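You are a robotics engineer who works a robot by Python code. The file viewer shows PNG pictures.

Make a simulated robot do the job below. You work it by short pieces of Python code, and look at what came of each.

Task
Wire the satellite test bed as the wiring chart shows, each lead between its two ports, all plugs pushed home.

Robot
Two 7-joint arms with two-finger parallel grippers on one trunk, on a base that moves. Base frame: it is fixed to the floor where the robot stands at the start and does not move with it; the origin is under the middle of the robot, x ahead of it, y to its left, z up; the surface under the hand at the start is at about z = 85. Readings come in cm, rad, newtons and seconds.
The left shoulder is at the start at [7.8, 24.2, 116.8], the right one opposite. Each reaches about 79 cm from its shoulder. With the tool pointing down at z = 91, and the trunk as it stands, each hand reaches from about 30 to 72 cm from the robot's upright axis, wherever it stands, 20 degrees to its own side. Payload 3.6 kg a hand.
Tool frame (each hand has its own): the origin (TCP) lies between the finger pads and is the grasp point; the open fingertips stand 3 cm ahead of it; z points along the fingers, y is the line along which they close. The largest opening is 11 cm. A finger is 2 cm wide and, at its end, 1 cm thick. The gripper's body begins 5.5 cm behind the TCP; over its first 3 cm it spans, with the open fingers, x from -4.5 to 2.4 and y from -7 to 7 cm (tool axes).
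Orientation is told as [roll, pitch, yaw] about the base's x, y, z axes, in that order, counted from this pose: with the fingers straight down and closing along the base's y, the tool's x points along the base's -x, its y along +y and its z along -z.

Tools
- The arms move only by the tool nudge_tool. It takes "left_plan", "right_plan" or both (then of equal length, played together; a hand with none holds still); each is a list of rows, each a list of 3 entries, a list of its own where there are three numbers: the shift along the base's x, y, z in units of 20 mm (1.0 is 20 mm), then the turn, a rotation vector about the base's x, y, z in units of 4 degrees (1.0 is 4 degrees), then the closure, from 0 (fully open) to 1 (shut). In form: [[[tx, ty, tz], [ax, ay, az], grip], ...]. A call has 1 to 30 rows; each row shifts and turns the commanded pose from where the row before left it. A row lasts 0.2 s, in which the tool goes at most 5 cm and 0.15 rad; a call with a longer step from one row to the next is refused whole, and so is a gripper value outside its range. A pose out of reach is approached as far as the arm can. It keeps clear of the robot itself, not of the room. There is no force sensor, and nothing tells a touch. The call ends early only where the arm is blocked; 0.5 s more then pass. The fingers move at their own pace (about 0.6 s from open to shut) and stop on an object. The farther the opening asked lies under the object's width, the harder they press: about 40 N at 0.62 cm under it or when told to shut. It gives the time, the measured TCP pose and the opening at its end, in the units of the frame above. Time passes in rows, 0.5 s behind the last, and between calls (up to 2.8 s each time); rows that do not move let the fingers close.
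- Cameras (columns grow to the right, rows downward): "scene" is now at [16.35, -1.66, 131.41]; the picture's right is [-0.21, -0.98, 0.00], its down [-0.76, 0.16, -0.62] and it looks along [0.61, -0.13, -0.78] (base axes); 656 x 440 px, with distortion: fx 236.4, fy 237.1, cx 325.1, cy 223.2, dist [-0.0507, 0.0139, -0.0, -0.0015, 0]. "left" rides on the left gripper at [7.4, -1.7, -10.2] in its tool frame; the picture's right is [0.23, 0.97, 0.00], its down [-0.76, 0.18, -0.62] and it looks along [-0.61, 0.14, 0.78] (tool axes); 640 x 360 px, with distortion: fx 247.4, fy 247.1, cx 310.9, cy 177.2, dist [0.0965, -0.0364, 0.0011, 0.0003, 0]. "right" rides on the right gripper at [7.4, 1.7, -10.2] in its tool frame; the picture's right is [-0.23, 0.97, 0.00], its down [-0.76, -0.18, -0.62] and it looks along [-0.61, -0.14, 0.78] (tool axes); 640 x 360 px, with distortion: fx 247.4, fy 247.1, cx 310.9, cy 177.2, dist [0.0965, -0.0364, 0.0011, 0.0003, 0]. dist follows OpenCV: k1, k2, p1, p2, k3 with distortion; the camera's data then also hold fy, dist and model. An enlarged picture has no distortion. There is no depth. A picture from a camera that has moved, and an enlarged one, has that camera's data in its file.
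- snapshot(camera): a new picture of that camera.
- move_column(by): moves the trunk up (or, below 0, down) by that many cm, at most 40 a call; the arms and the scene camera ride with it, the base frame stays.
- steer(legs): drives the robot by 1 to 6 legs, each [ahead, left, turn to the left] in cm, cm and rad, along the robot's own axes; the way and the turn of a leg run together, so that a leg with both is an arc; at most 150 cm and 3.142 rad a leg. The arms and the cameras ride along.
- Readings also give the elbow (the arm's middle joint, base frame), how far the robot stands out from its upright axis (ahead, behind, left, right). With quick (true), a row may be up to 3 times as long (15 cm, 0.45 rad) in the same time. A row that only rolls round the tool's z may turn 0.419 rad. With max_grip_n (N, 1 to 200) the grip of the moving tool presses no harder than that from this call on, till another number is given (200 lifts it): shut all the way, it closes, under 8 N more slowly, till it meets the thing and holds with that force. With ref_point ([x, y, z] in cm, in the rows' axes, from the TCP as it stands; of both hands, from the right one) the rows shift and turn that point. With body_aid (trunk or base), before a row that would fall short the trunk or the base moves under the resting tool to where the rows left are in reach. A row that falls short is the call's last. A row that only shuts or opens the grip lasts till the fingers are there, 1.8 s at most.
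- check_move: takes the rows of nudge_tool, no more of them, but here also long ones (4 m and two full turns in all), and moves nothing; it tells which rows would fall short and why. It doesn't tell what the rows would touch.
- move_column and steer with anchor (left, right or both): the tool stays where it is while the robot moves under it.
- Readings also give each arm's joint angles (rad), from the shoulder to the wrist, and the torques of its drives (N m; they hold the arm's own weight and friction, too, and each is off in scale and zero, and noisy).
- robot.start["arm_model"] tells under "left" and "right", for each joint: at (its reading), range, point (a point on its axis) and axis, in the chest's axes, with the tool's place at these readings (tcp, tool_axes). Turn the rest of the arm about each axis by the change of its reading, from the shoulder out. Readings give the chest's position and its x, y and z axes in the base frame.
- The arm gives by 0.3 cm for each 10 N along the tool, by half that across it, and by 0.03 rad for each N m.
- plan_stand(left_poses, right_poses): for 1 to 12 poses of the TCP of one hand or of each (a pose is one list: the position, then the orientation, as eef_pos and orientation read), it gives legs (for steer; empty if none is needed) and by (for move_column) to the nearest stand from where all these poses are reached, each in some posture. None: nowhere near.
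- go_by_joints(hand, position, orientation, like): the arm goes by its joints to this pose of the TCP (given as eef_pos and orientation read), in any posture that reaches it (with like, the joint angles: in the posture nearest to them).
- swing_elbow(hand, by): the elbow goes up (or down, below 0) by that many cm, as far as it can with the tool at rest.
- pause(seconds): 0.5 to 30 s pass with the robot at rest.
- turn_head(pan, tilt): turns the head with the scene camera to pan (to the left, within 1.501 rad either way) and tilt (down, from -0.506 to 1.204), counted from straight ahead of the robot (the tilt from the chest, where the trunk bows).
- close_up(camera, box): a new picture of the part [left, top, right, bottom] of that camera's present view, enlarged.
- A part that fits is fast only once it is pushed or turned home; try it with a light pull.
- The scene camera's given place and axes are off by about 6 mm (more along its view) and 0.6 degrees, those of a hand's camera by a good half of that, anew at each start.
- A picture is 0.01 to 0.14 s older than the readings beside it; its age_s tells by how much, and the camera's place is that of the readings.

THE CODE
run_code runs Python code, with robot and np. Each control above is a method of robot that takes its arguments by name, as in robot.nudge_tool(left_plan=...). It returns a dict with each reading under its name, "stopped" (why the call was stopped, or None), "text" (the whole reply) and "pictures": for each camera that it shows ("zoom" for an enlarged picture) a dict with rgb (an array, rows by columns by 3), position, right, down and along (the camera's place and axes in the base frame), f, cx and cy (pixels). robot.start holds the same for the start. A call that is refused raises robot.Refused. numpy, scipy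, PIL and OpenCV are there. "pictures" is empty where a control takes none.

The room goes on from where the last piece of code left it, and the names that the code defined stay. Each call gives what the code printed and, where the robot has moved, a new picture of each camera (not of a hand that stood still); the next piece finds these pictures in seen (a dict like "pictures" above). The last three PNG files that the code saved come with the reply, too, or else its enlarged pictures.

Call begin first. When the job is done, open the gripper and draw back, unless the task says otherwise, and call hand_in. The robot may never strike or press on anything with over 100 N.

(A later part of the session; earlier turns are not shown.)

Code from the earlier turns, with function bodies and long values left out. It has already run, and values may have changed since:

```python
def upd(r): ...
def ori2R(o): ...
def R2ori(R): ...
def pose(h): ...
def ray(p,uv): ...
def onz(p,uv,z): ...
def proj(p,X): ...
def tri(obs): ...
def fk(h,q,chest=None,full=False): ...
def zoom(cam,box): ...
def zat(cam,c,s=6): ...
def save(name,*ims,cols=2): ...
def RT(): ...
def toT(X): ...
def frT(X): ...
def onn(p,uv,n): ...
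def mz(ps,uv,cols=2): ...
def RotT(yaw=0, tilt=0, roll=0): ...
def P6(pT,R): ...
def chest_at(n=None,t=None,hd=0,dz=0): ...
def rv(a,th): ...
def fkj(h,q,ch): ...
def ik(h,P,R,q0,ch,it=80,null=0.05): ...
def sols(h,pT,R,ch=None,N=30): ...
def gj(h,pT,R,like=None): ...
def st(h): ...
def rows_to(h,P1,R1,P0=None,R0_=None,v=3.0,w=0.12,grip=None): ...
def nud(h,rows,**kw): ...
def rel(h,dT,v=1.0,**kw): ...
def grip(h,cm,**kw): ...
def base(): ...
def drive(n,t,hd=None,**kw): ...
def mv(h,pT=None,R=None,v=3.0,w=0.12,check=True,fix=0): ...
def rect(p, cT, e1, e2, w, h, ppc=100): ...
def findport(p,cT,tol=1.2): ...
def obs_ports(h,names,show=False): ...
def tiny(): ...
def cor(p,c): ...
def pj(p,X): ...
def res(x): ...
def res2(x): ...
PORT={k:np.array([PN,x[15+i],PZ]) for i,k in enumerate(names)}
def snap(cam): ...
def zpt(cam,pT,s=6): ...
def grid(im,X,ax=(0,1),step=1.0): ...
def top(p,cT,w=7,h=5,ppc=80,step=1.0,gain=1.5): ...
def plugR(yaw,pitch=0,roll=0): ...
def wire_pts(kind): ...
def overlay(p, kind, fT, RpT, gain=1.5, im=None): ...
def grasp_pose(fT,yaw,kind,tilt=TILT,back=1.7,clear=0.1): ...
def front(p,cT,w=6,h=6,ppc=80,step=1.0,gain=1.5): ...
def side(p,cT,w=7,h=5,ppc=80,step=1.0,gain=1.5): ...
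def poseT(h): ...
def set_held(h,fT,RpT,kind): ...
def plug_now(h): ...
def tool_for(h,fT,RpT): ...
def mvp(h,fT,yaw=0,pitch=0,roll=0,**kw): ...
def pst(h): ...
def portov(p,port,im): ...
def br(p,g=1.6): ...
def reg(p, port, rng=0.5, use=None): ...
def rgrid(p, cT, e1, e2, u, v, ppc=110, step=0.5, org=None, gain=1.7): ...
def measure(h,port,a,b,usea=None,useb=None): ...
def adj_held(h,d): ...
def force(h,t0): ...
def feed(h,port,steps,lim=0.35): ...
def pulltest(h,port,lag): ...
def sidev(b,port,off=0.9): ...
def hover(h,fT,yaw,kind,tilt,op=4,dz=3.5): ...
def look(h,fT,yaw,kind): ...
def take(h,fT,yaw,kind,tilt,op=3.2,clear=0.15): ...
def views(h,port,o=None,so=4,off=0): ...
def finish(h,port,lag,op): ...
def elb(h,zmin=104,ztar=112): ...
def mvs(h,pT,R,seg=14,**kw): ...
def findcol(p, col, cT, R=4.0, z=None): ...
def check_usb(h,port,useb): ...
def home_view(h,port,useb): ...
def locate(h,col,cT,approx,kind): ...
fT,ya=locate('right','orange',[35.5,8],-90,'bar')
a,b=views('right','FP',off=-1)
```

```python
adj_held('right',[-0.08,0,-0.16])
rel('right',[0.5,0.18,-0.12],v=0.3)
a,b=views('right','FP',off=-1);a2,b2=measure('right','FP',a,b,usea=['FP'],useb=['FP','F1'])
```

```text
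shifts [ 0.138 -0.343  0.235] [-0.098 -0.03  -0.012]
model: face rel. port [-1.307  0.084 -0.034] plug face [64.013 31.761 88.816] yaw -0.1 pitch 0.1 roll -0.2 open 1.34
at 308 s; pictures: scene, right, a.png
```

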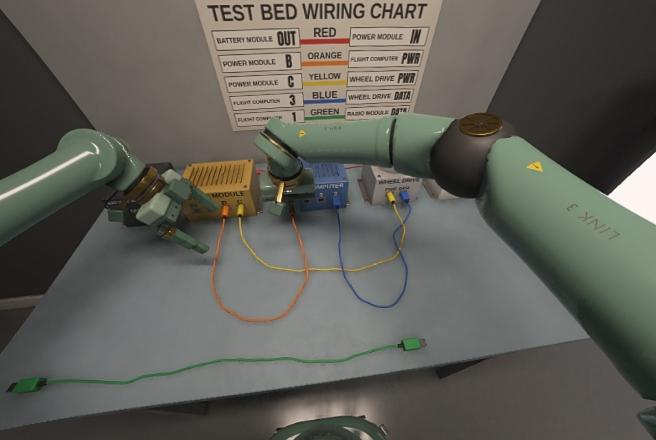

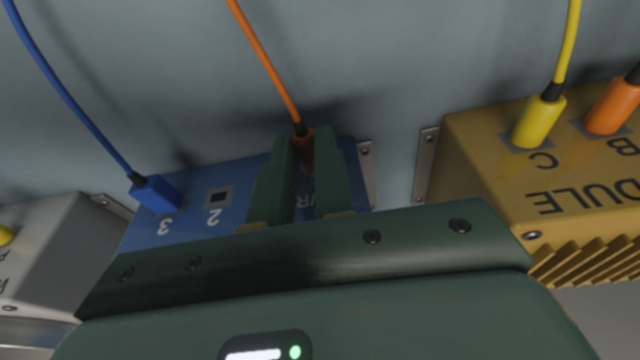

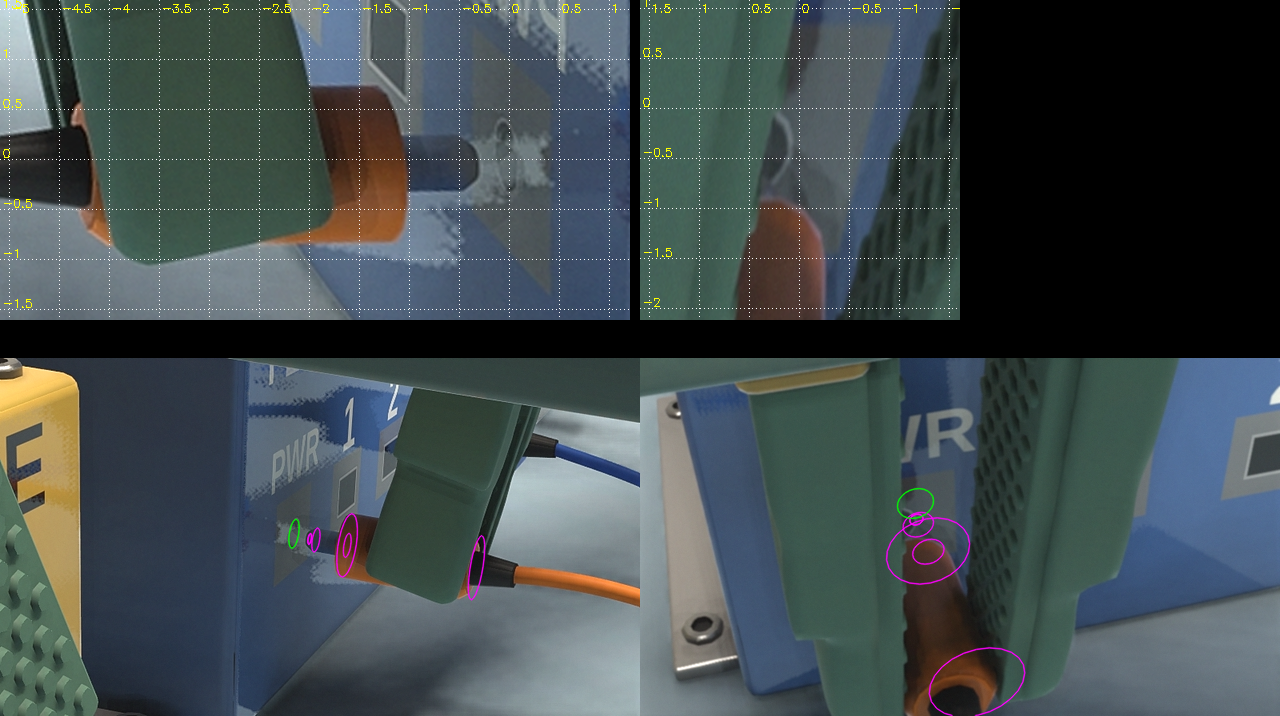

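```python
adj_held('right',[0.1,0,0])
rel('right',[0.15,-0.01,0.06],v=0.3)
feed('right','FP',[0.25,0.25,0.2,0.2,0.2,0.2,0.15,0.15,0.15],lim=0.7)
home_view('right','FP',['F1'])
```

```text
cmd 0.25 face [-0.822  0.049  0.019] lag 0.02 ypr -0.1 0.2 -0.2 F [ 2.  2. -2.] open 1.34
cmd 0.50 face [-0.803  0.066  0.069] lag 0.25 ypr -0.2 -0.1 -0.4 F [0. 1. 1.] open 1.34
cmd 0.70 face [-0.569  0.029 -0.051] lag 0.22 ypr -0.2 -0.1 -0.3 F [ 4.  2. -2.] open 1.34
cmd 0.90 face [-0.413  0.041  0.038] lag 0.26 ypr -0.2 -0.3 -0.3 F [ 4.  2. -1.] open 1.34
cmd 1.10 face [-0.301  0.116 -0.017] lag 0.35 ypr -0.3 -0.4 -0.4 F [ 8.  2. -1.] open 1.34
cmd 1.30 face [-0.066  0.145  0.066] lag 0.32 ypr -0.0 -0.6 -0.3 F [ 7.  2. -1.] open 1.34
cmd 1.45 face [-0.037  0.002  0.026] lag 0.44 ypr -0.0 -0.6 -0.2 F [ 5.  2. -0.] open 1.34
cmd 1.60 face [0.004 0.021 0.011] lag 0.55 ypr -0.0 -0.7 -0.2 F [8. 3. 0.] open 1.34
cmd 1.75 face [0.01  0.022 0.018] lag 0.69 ypr -0.1 -0.7 -0.2 F [10.  3.  0.] open 1.34
at 314 s; pictures: scene, right, a.png
```

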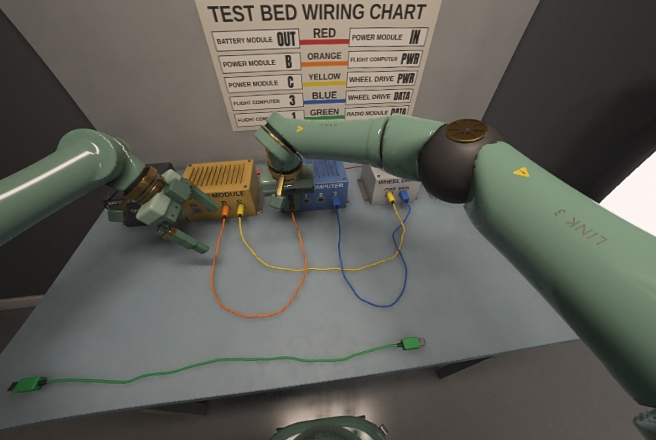

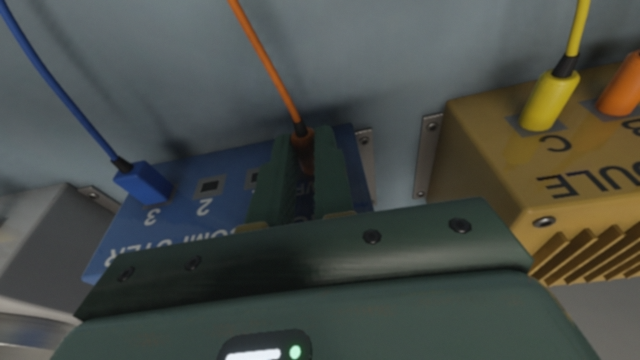

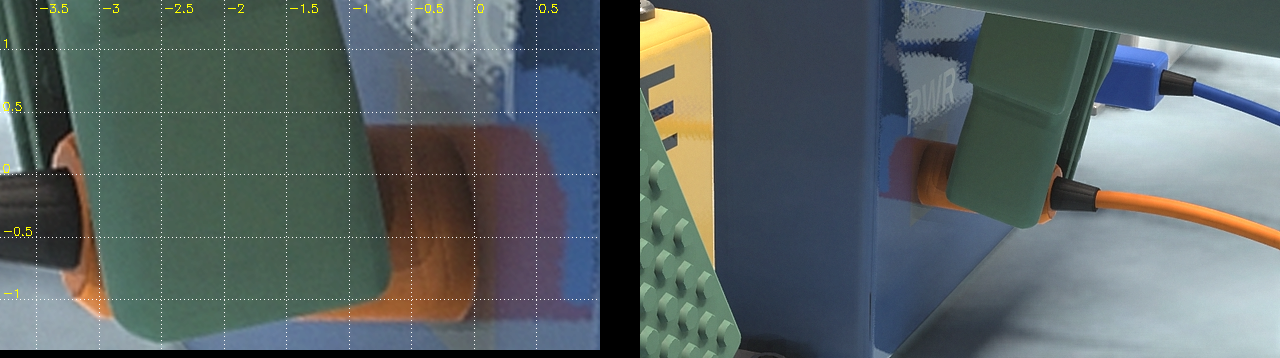

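```python
finish('right','FP',0.68,2.3)
mv('right',[56,28,102],RotT(-10,14))
mvs('left',[54,54,104],RotT(-85,28))
mvs('right',[42,16,103],RotT(-60,14))
mvs('right',[33,12,100],RotT(-88,14));print(st('right'))
fT,ya=locate('right','green',[29.5,11.5],-90,'usb');print(fT,ya)
w=hover('right',fT,ya,'usb',14,op=3.6,dz=5)
```

```text
0.15 [0.006 0.01  0.013] [ 2. -1.  1.]
-0.83 [0.013 0.022 0.004] [-11.  -3.  -1.]
-0.15 [0.015 0.011 0.002] [-16.  -5.  -0.]
0.50 [0.011 0.015 0.006] [-6. -1. -1.]
-0.33 [0.001 0.015 0.003] [-11.  -2.   2.]
right T[ 32.922  11.86  100.02 ] yaw -88.1 tilt 13.9 roll -0.3 open 2.34 q[ 1.969  0.689 -1.723  2.461 -2.112  2.054 -0.555] elbow [ 34.918 -12.341 122.2  ]
[29.012 10.045 85.73 ] -95.88322520985226
Traceback (most recent call last):
  File "code58", line 8, in <module>
    w=hover('right',fT,ya,'usb',14,op=3.6,dz=5)
  File "code32", line 7, in hover
    grip(h,op);mv(h,gp+[0,0,10],gR);mv(h,gp+[0,0,dz],gR,v=2);print(st(h))
               ~~^^^^^^^^^^^^^^^^^^
  File "code11", line 7, in mv
    if 'every row is in reach' not in c['text']: raise Exception('check: '+c['text'])
                                                 ^^^^^^^^^^^^^^^^^^^^^^^^^^^^^^^^^^^^
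Exception: check: right hand would fall short: row 1 (row 1: joint 4 at its end (1 is at the shoulder); short by 1.6 cm and 0.052 rad; the last pose is in reach with the trunk moved by 5.0 cm; with body_aid the robot looks for a place from which the rows are in reach)
at 327 s; pictures: scene, right, left, a.png
```

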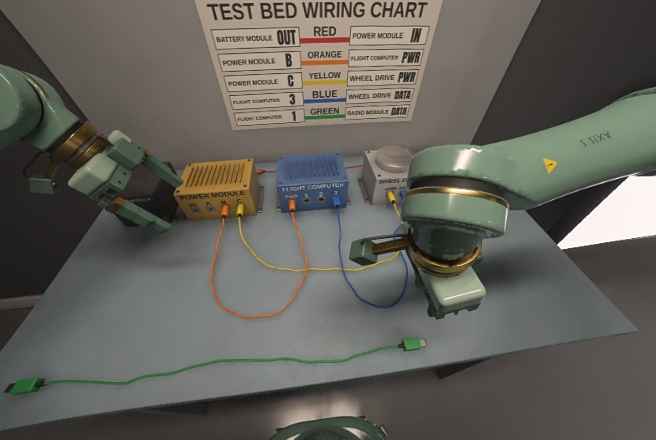

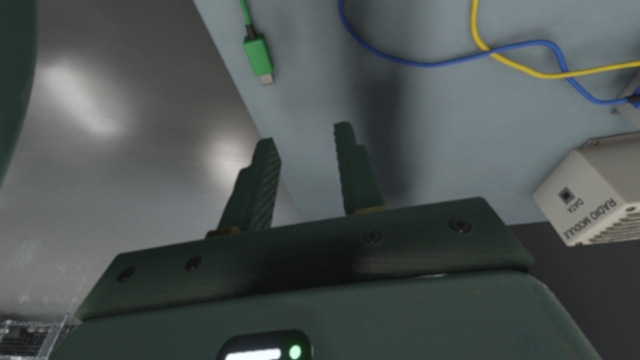

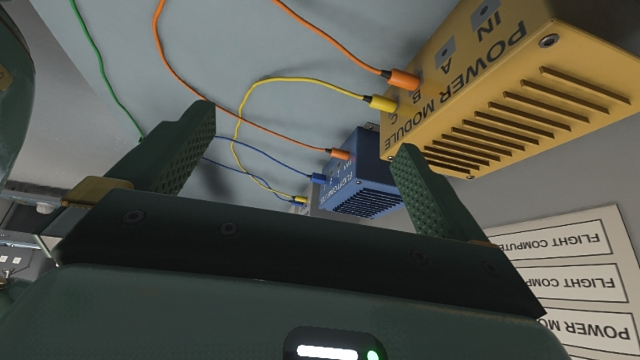

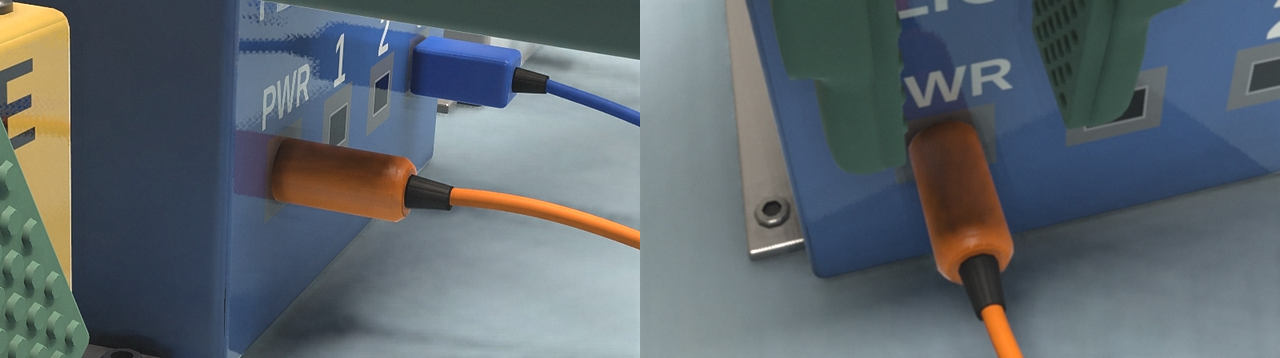

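```python
drive(-6,24,0)
mvs('right',[30,12,99],RotT(-92,14))
w=hover('right',fT,ya,'usb',14,op=3.6,dz=5)
```

```text
base [-6.134 23.802  0.34 ] None
right T[29.431 12.493 93.21 ] yaw -96.0 tilt 14.0 roll -0.1 open 3.67 q[ 1.796  0.449 -1.803  2.169 -2.222  1.963 -0.389] elbow [ 31.158 -11.396 117.66 ]
at 332 s; pictures: scene, right, left, b.png
```

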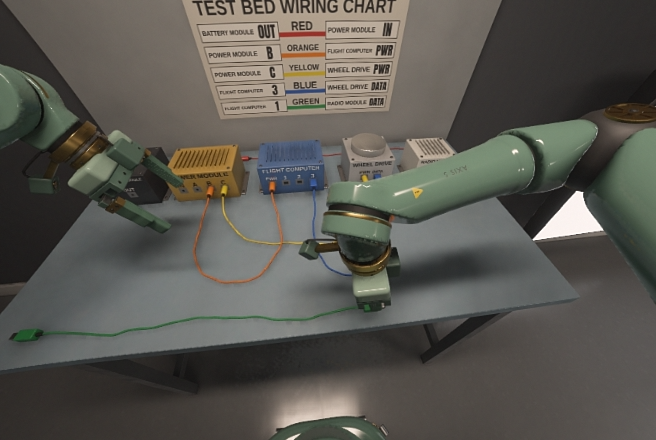

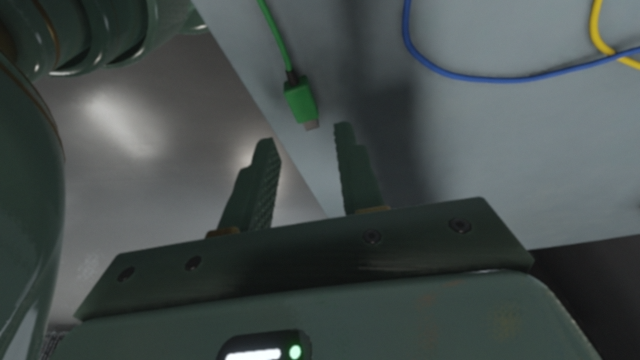

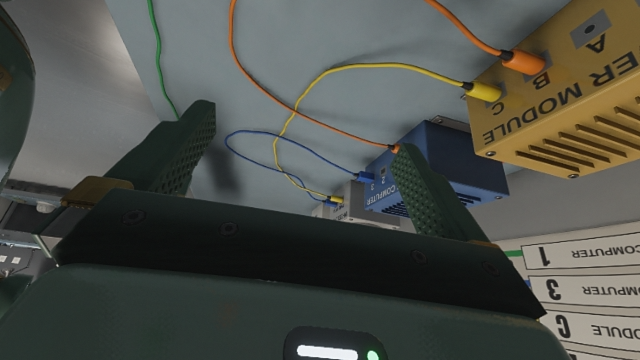

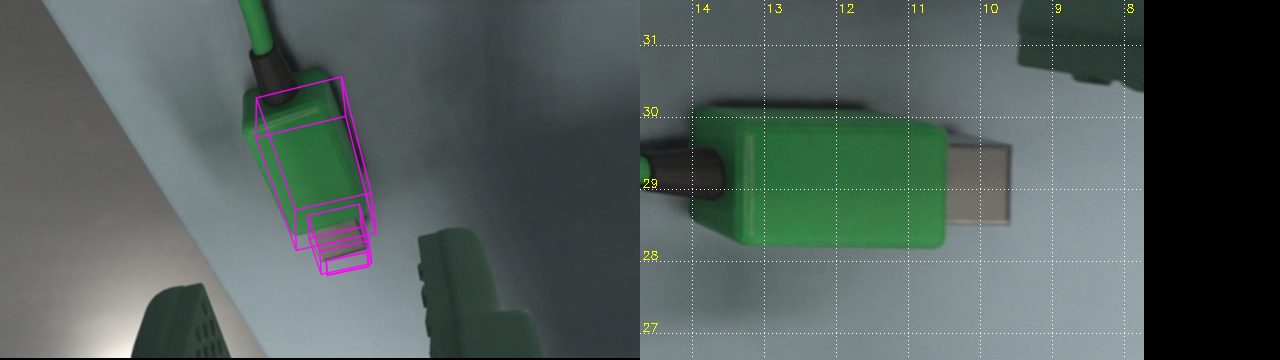

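```python
take('right',[29.05,10.48,85.72],-91,'usb',14,op=3.4)
rel('right',[0,0,7],v=1.5)
mvp('right',[33,-2,94],-80,v=2)
mvp('right',[38,-8,94],-50,v=2)
drive(4,14,0)
mvp('right',[56,-16,92],-5,v=2)
print(st('right'));print(st('left'))
```

```text
right T[29.2   13.004 88.25 ] yaw -90.8 tilt 14.0 roll 0.0 open 3.39 q[ 1.709  0.405 -1.895  2.136 -2.323  1.873 -0.396] elbow [ 31.862 -10.081 115.04 ] [29.094 13.005 88.323]
plug face [29.047 10.48  85.72 ] yaw -90.8 pitch -0.0 roll 0.0 open 1.67 [-1.811  0.     3.143]
base [ 3.839 14.261 -0.004] None
right T[ 53.274 -15.863  94.6  ] yaw -5.2 tilt 13.9 roll 0.0 open 1.67 q[ 2.056  1.037 -2.091  1.997 -2.133  1.375 -2.452] elbow [ 29.539 -35.554 121.19 ]
left T[ 55.694  38.938 103.88 ] yaw -84.2 tilt 28.1 roll 0.1 open 10.99 q[ 1.557  0.993 -1.201  1.693  2.381 -1.745 -0.241] elbow [ 31.002  63.142 114.31 ]
at 345 s; pictures: scene, right, left
```

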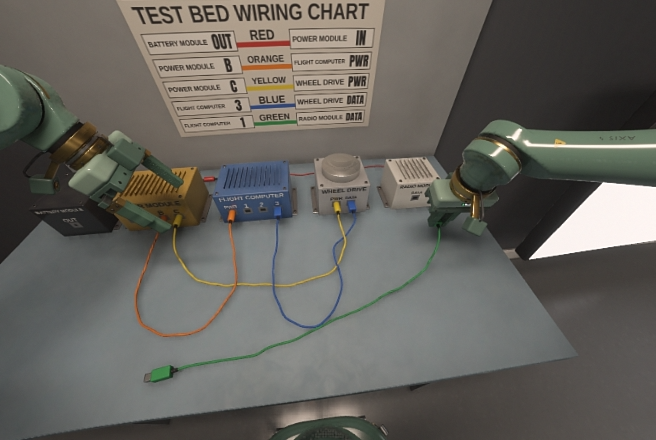

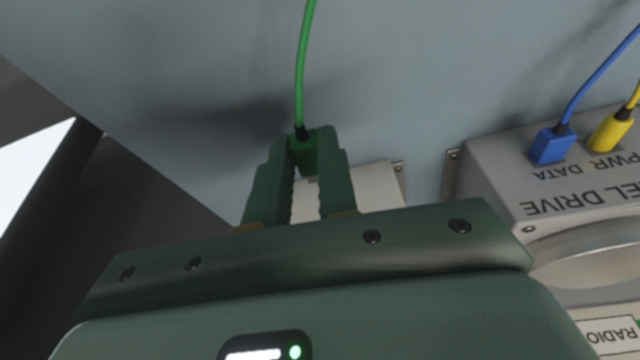

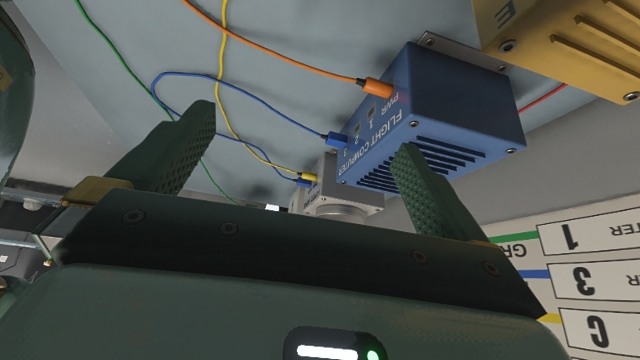

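```python
mvp('right',PORT['RD']+[-5,0,1],0,v=1.5)
mvp('right',PORT['RD']+[-2.2,0,0.15],0,v=1.0);print(st('right'))
mvs('left',[55,10,101],RotT(-90,30))
mvs('left',[56,4,94.5],RotT(-90,30));print(st('left'))
a,b=views('right','RD',off=0,so=5);a2,b2=measure('right','RD',a,b,usea=['RD'],useb=['RD'])
```

```text
right T[ 60.491 -15.672  91.6  ] yaw -0.1 tilt 14.2 roll -0.1 open 1.67 q[ 1.923  0.871 -2.047  1.665 -2.016  1.243 -2.651] elbow [ 33.952 -31.952 119.37 ]
left T[56.045  3.958 94.55 ] yaw -90.0 tilt 30.0 roll 0.3 open 10.99 q[ 1.459  0.103 -1.353  1.323  1.869 -1.415 -0.026] elbow [ 42.161  38.892 108.66 ]
shifts [ 0.039 -0.246  0.101] [0.13  0.    0.129]
model: face rel. port [-2.323  0.085  0.186] plug face [ 62.998 -15.633  89.035] yaw -0.1 pitch -0.3 roll -0.1 open 1.67
at 353 s; pictures: scene, right, left, a.png
```

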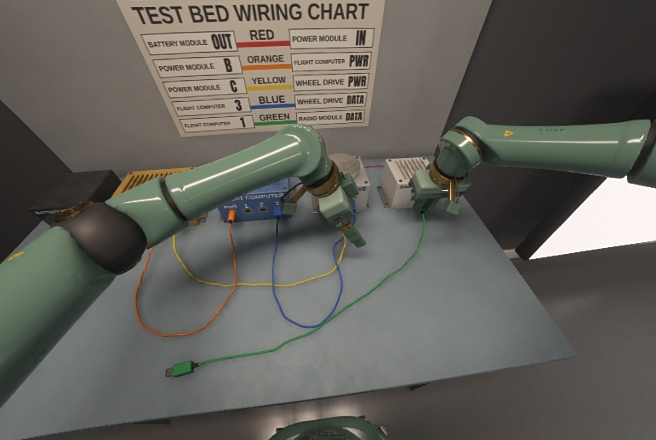

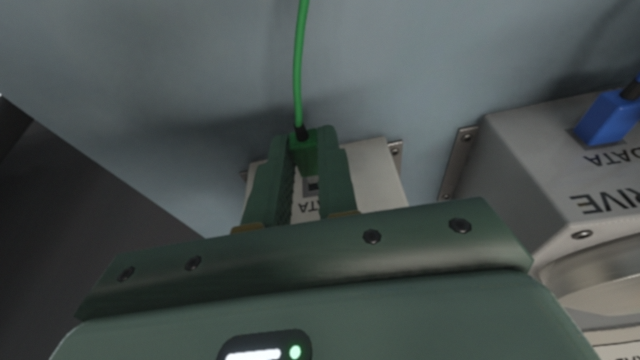

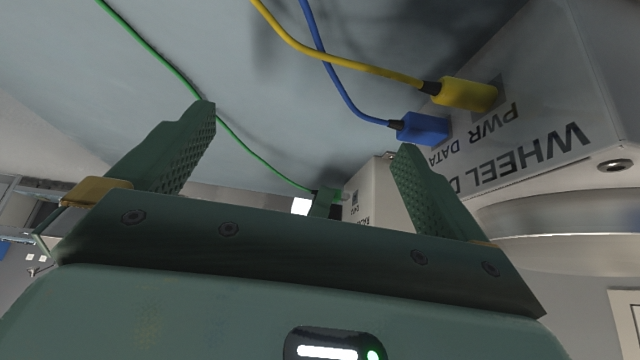

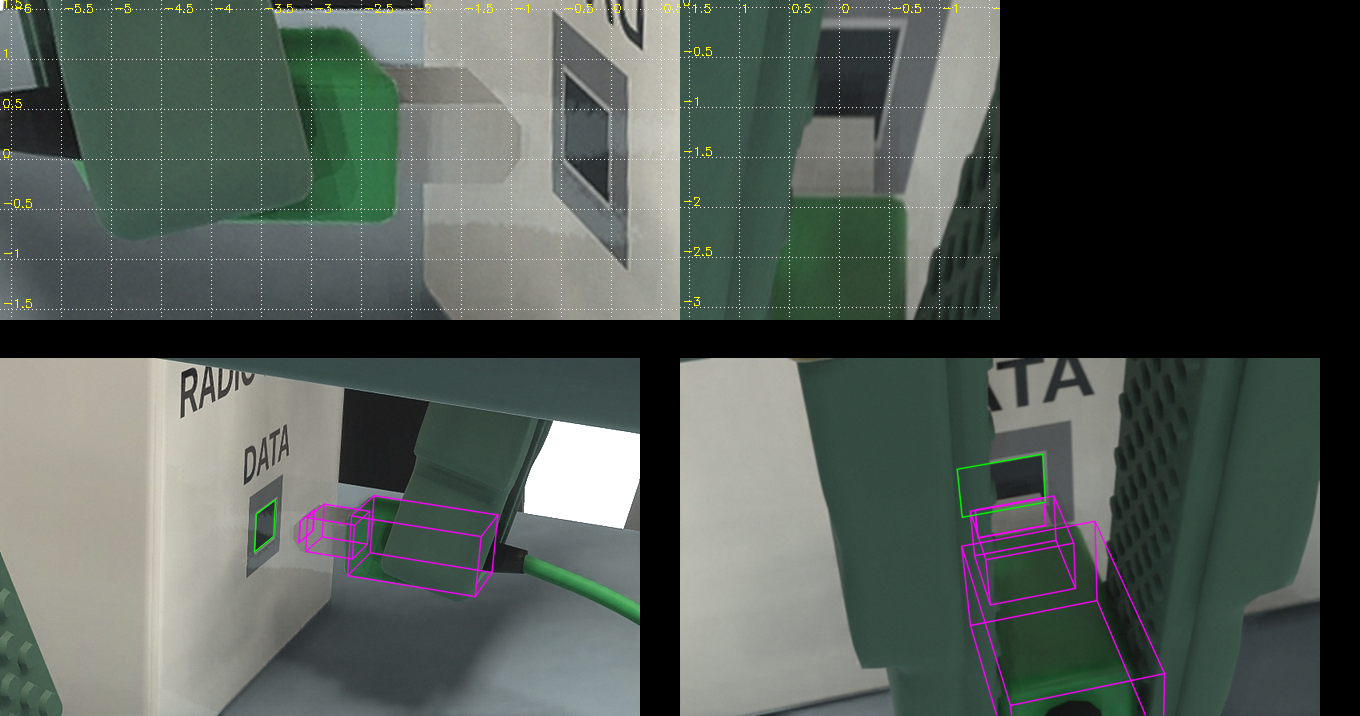

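```python
adj_held('right',[0.1,0,0])
rel('right',[0.6,-0.23,-0.19],v=0.3)
check_usb('right','RD',['RD'])
```

```text
[0.135 0.004 0.124] [-1.604 -0.213 -0.034]
at 355 s; pictures: scene, right, a.png
```

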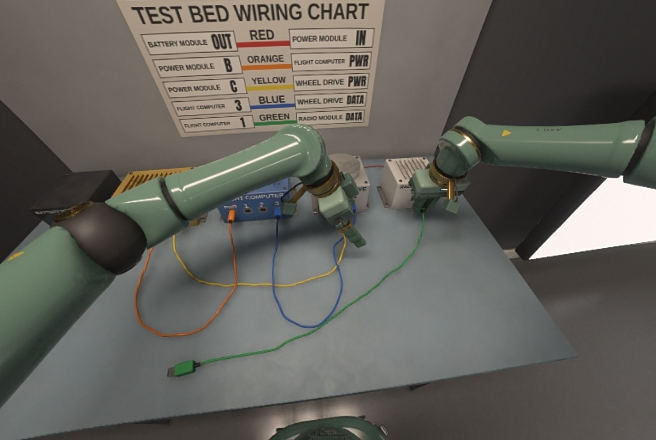

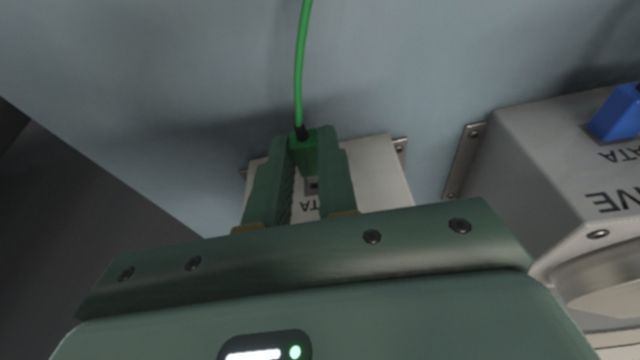

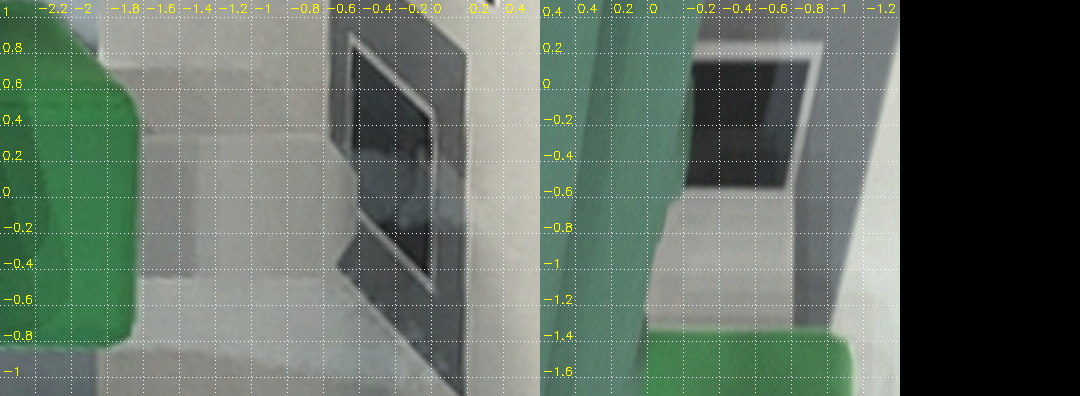

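```python
rel('right',[0.15,-0.03,0.035],v=0.3)
feed('right','RD',[0.3,0.3,0.25,0.25,0.2,0.2,0.2,0.15,0.15,0.15],lim=0.72)
home_view('right','RD',['RD'])
```

```text
cmd 0.30 face [-1.104 -0.246  0.006] lag 0.01 ypr -0.1 -0.3 -0.1 F [ 2.  0. -1.] open 1.67
cmd 0.60 face [-0.916 -0.326  0.118] lag 0.13 ypr 0.0 -0.5 -0.1 F [ 3. -1.  1.] open 1.67
cmd 0.85 face [-0.716 -0.273  0.123] lag 0.17 ypr -0.1 -0.6 0.0 F [ 4. -1.  1.] open 1.67
cmd 1.10 face [-0.479 -0.341  0.117] lag 0.19 ypr -0.1 -0.7 -0.1 F [ 3. -2.  3.] open 1.67
cmd 1.30 face [-0.439 -0.198  0.137] lag 0.35 ypr -0.1 -1.0 0.0 F [ 8. -2.  2.] open 1.67
cmd 1.50 face [-0.264 -0.276  0.129] lag 0.37 ypr -0.0 -1.1 -0.1 F [10. -2.  2.] open 1.67
cmd 1.70 face [-0.074 -0.2    0.064] lag 0.38 ypr -0.0 -1.0 -0.1 F [ 9. -1.  1.] open 1.67
cmd 1.85 face [ 0.049 -0.331  0.137] lag 0.41 ypr -0.1 -1.0 0.0 F [ 8. -2.  3.] open 1.67
cmd 2.00 face [ 0.076 -0.336  0.129] lag 0.53 ypr -0.0 -1.1 0.0 F [11. -2.  2.] open 1.68
cmd 2.15 face [ 0.076 -0.341  0.137] lag 0.68 ypr -0.0 -1.4 -0.0 F [14. -1.  2.] open 1.68
at 362 s; pictures: scene, right, a.png
```

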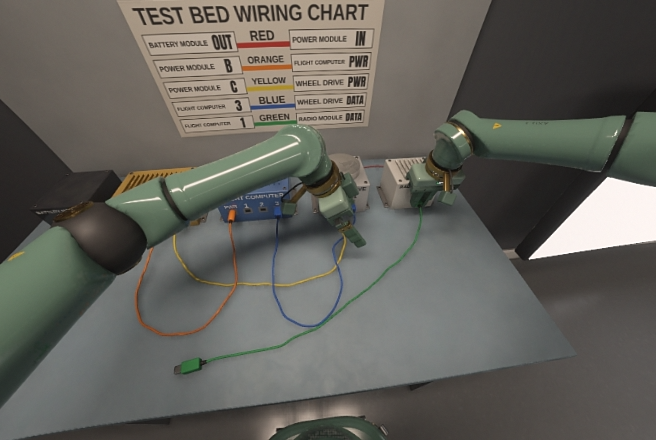

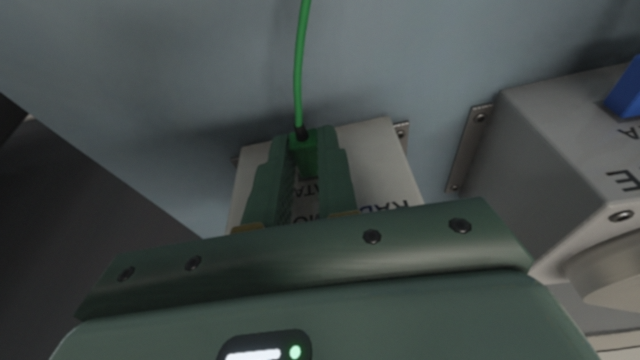

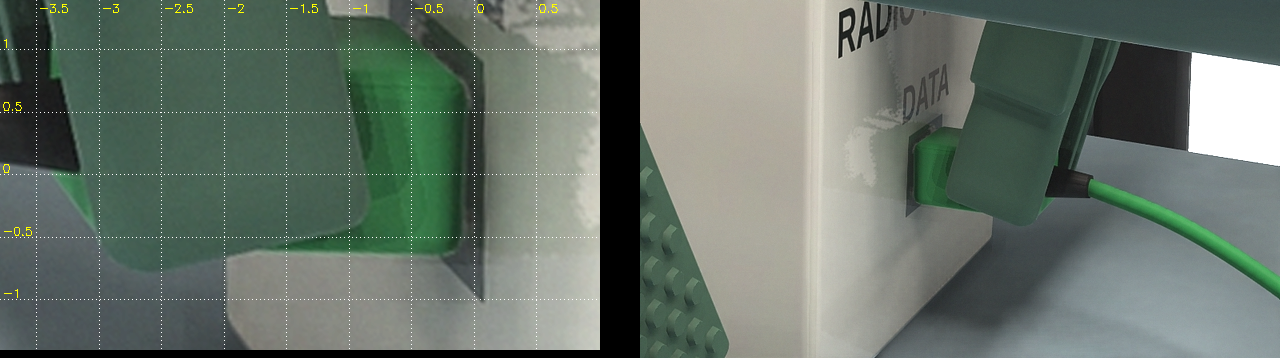

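```python
finish('right','RD',0.66,2.6)
mvs('left',[54,10,104],RotT(-85,28))
mvs('left',[50,36,106],RotT(-70,25))
mv('right',[60,-16,106],RotT(-20,10))
print(robot.check_move(right_plan=rows_to('right',frT([66,-20,112]),RotT(-20,-10),v=4.5,w=0.14))['text'])
mv('right',[66,-20,112],RotT(-20,-10));print(st('right'))
rr1=snap('right');save('b.png',top(rr1,[82,-15,85.4],w=45,h=22,ppc=22,step=2))
```

```text
0.15 [ 0.08  -0.348  0.141] [ 2.  1. -0.]
-0.81 [ 0.084 -0.354  0.135] [-13.  -1.   2.]
-0.15 [ 0.078 -0.356  0.118] [-17.  -0.   2.]
0.50 [ 0.083 -0.347  0.12 ] [-5. -0. -3.]
-0.33 [ 0.089 -0.354  0.126] [-12.  -1.   1.]
right hand would fall short: row 2, 3 (row 2: joint 7 at its end (1 is at the shoulder); short by 0.9 cm and 0.035 rad; another posture of the arm reaches the last pose; with body_aid the robot looks for a place from which the rows are in reach)
Traceback (most recent call last):
  File "code64", line 7, in <module>
    mv('right',[66,-20,112],RotT(-20,-10));print(st('right'))
    ~~^^^^^^^^^^^^^^^^^^^^^^^^^^^^^^^^^^^^
  File "code11", line 7, in mv
    if 'every row is in reach' not in c['text']: raise Exception('check: '+c['text'])
                                                 ^^^^^^^^^^^^^^^^^^^^^^^^^^^^^^^^^^^^
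Exception: check: right hand would fall short: row 2, 3 (row 2: joint 7 at its end (1 is at the shoulder); short by 0.9 cm and 0.035 rad; another posture of the arm reaches the last pose; with body_aid the robot looks for a place from which the rows are in reach)
at 374 s; pictures: scene, right, left, a.png
```

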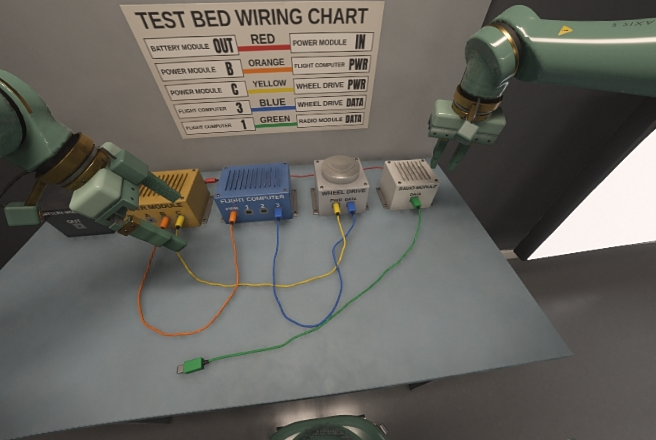

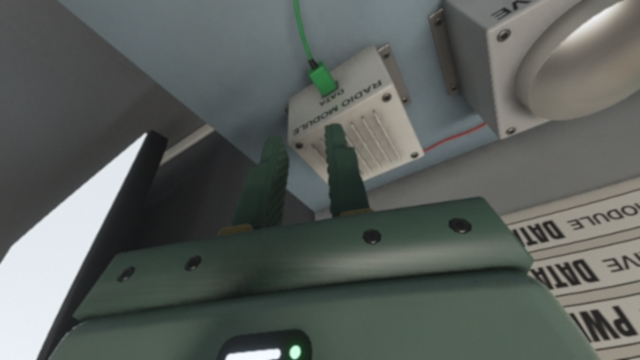

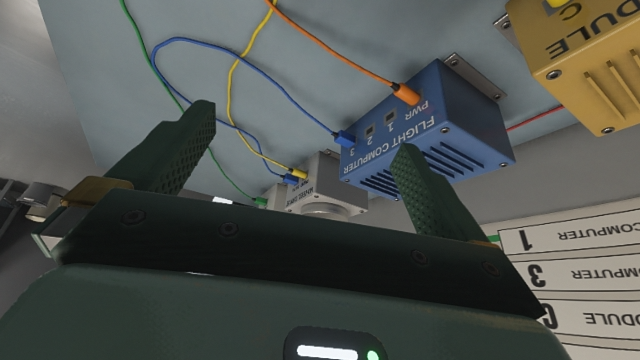

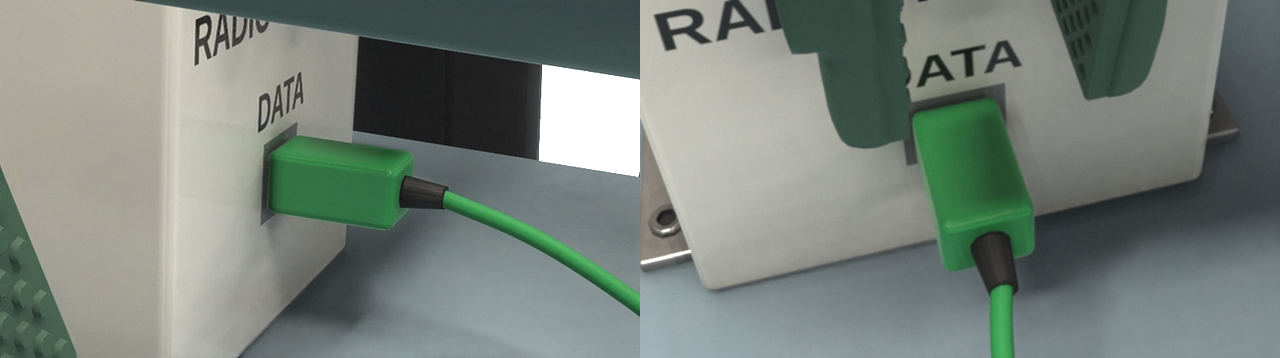

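```python
mvs('right',[45,-8,112],RotT(-30,14))
r=gj('right',[44,-6,112],RotT(20,14),[1.94,1.1,-1.3,2.2,2.5,-2.1,1.5]);print(r['stopped'],st('right'))
sc=snap('scene');g=toT(onz(sc,(192,366),85.9))[0];print(g)
drive(-3,40,0)
mvs('right',g+[0,-3,15],RotT(90,14));print(st('right'),st('left'))
fT,ya=locate('right','green',g[:2]+[1,0],95,'usb');print(fT,ya)
w=hover('right',fT,ya,'usb',14,op=3.6,dz=5)
```

```text
None right T[ 43.9   -5.99 112.02] yaw 20.0 tilt 13.9 roll 0.0 open 2.59 q[ 2.019  0.976 -1.391  2.26   2.438 -2.021  1.639] elbow [ 30.696 -34.237 123.22 ]
[30.464 35.574 85.9  ]
base [-2.738 40.172  0.168] None
right T[ 30.467  32.458 101.17 ] yaw 90.2 tilt 14.0 roll -0.3 open 2.59 q[ 1.538  0.634 -1.283  2.368  2.154 -1.895  0.745] elbow [ 31.554  -0.362 112.81 ] left T[ 43.289  61.639 105.87 ] yaw -70.1 tilt 25.1 roll 0.0 open 10.99 q[ 1.635  1.084 -1.257  2.046  2.241 -1.642  0.236] elbow [ 22.089  90.798 116.63 ]
[31.837 36.611 85.73 ] 99.59538148229247
right T[32.218 34.094 93.18 ] yaw 99.4 tilt 13.9 roll -0.1 open 3.58 q[ 1.286  0.574 -1.311  2.236  1.925 -1.897  0.457] elbow [ 30.122   1.364 105.78 ]
at 391 s; pictures: scene, right, left, b.png
```

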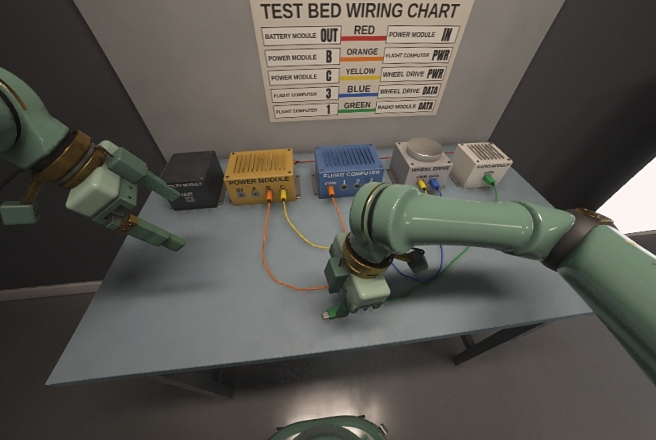

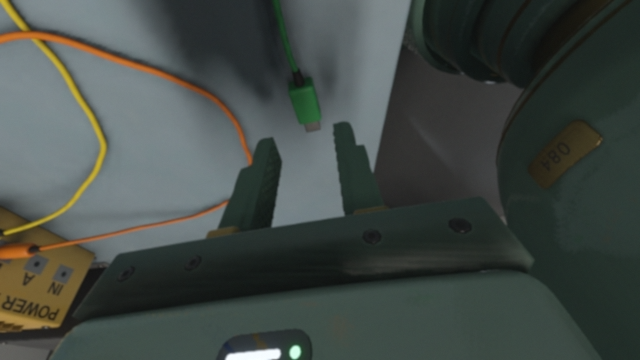

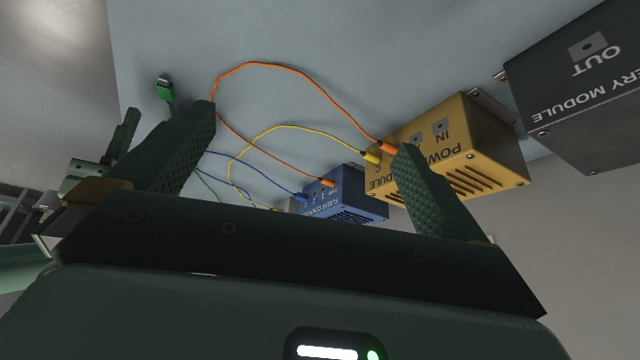

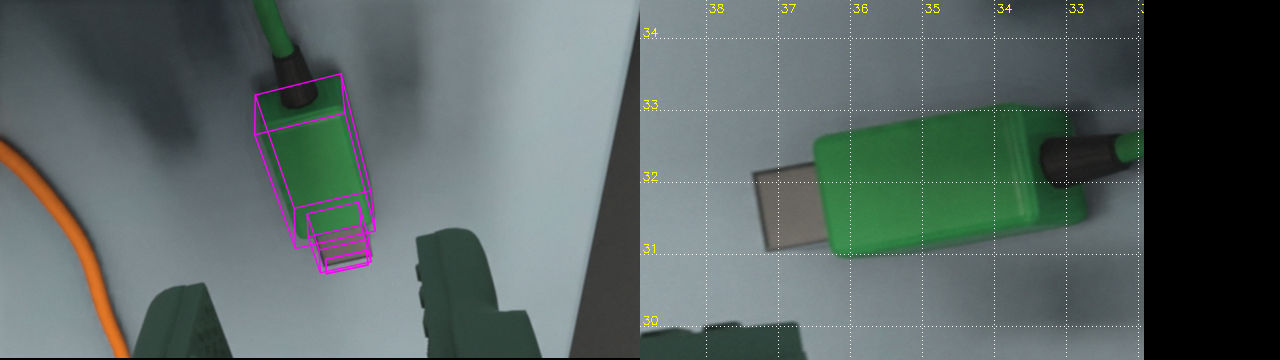

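```python
take('right',[31.76,36.4,85.72],100.3,'usb',14,op=3.4)
rel('right',[0,0,12],v=2);elb('right')
mvp('right',[38,32,104],75,v=2)
mvp('right',[44,28,102],35,v=2);elb('right')
drive(4,40,0)
mvp('right',[57,27.9,95],0,v=2)
print(st('right'))
```

```text
right T[32.161 33.995 88.38 ] yaw 100.3 tilt 13.9 roll 0.0 open 3.38 q[ 1.136  0.576 -1.314  2.187  1.768 -1.866  0.346] elbow [ 28.411   1.322 102.55 ] [32.212 33.915 88.323]
plug face [31.765 36.401 85.72 ] yaw 100.3 pitch -0.0 roll 0.0 open 1.69 [-1.735  0.     3.14 ]
base [ 3.857 40.087 -0.118] None
right T[54.681 27.672 97.52 ] yaw 0.1 tilt 14.0 roll 0.2 open 1.65 q[ 1.689  0.588 -1.566  1.876  1.864 -1.805  1.862] elbow [ 39.155   0.657 116.52 ]
at 404 s; pictures: scene, right, left
```

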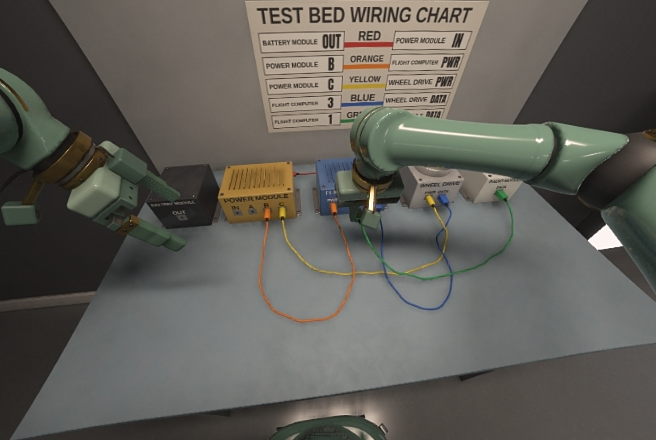

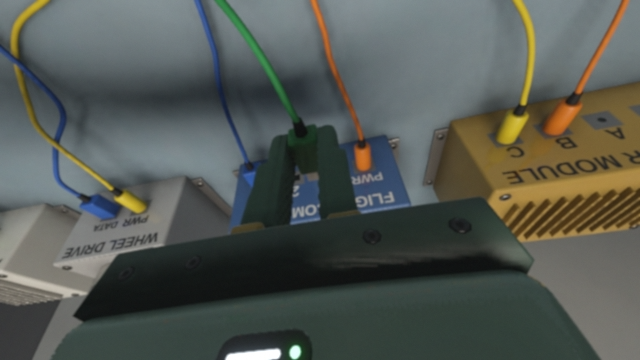

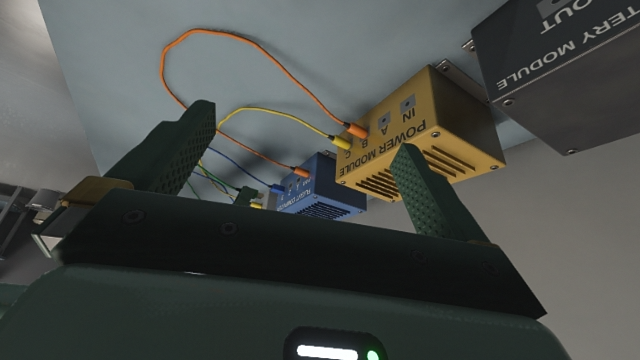

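```python
mvp('right',PORT['F1']+[-3,-0.1,3],0,v=1.5)
mvp('right',PORT['F1']+[-2.2,0,0.15],0,v=1.0);print(st('right'))
mvs('left',[55,50,100],RotT(-90,22))
mvs('left',[56,46,96],RotT(-90,22));print(st('left'))
a,b=views('right','F1',off=-1,so=4);a2,b2=measure('right','F1',a,b,usea=['F1'],useb=['F1','F2'])
```

```text
right T[60.827 27.705 91.46 ] yaw -0.1 tilt 13.9 roll 0.2 open 1.65 q[ 1.546  0.483 -1.543  1.56   1.703 -1.676  1.607] elbow [ 39.81    3.832 112.17 ]
left T[56.047 45.988 95.96 ] yaw -90.1 tilt 21.9 roll 0.0 open 10.99 q[ 1.484  0.508 -1.34   1.6    2.032 -1.614 -0.044] elbow [ 39.708  76.89  110.97 ]
shifts [ 0.045 -0.036  0.066] [0.109 0.037 0.005]
model: face rel. port [-2.155 -0.096 -0.092] plug face [63.165 27.766 88.758] yaw -0.1 pitch -0.1 roll 0.2 open 1.65
at 410 s; pictures: scene, right, left, a.png
```

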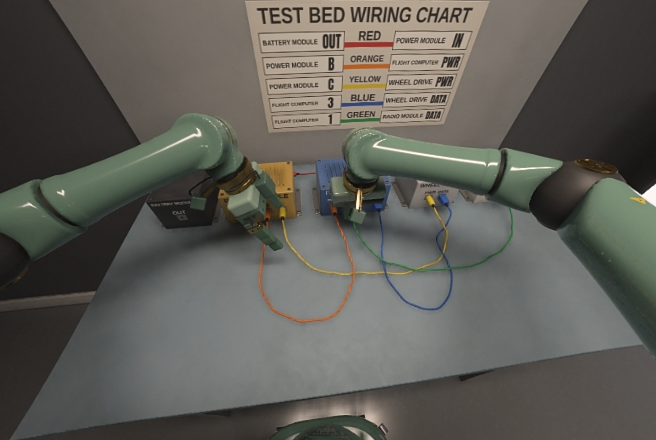

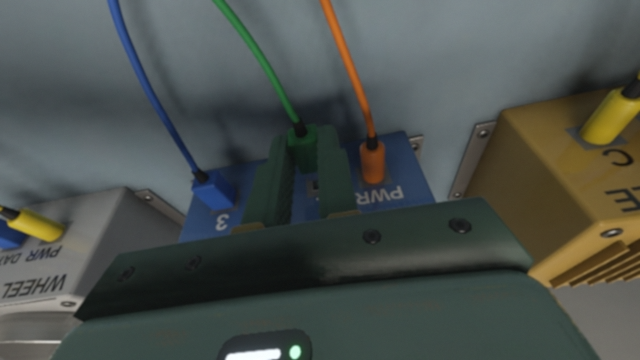

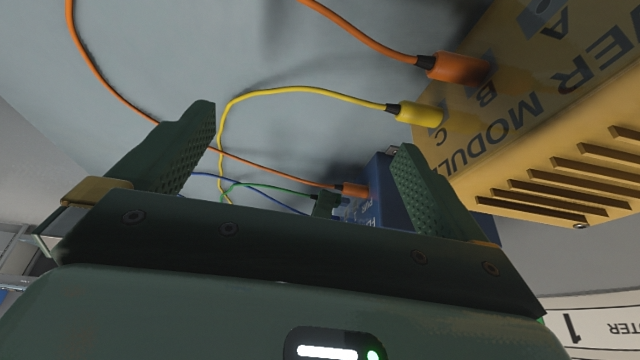

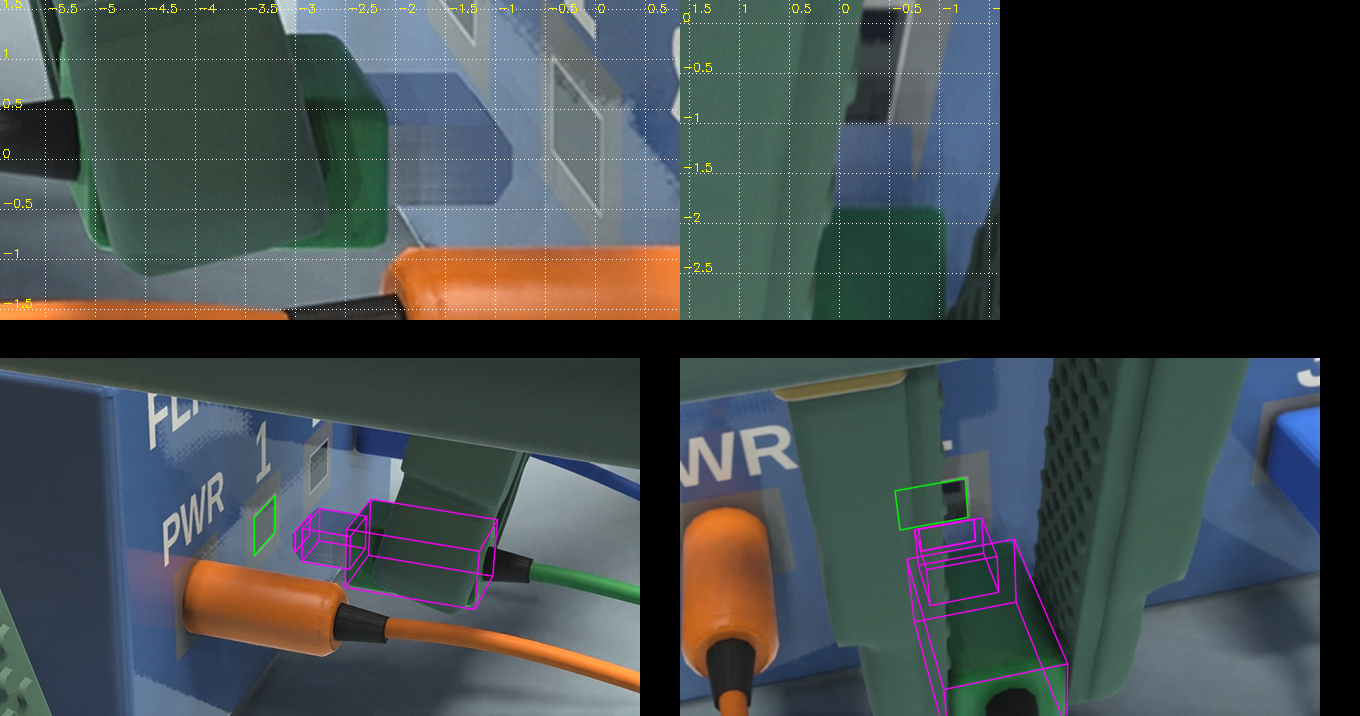

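```python
rel('right',[0.5,0.13,0.07],v=0.3)
check_usb('right','F1',['F1','F2'])
```

```text
[0.101 0.029 0.016] [-1.583  0.063  0.188]
at 411 s; pictures: scene, right, a.png
```

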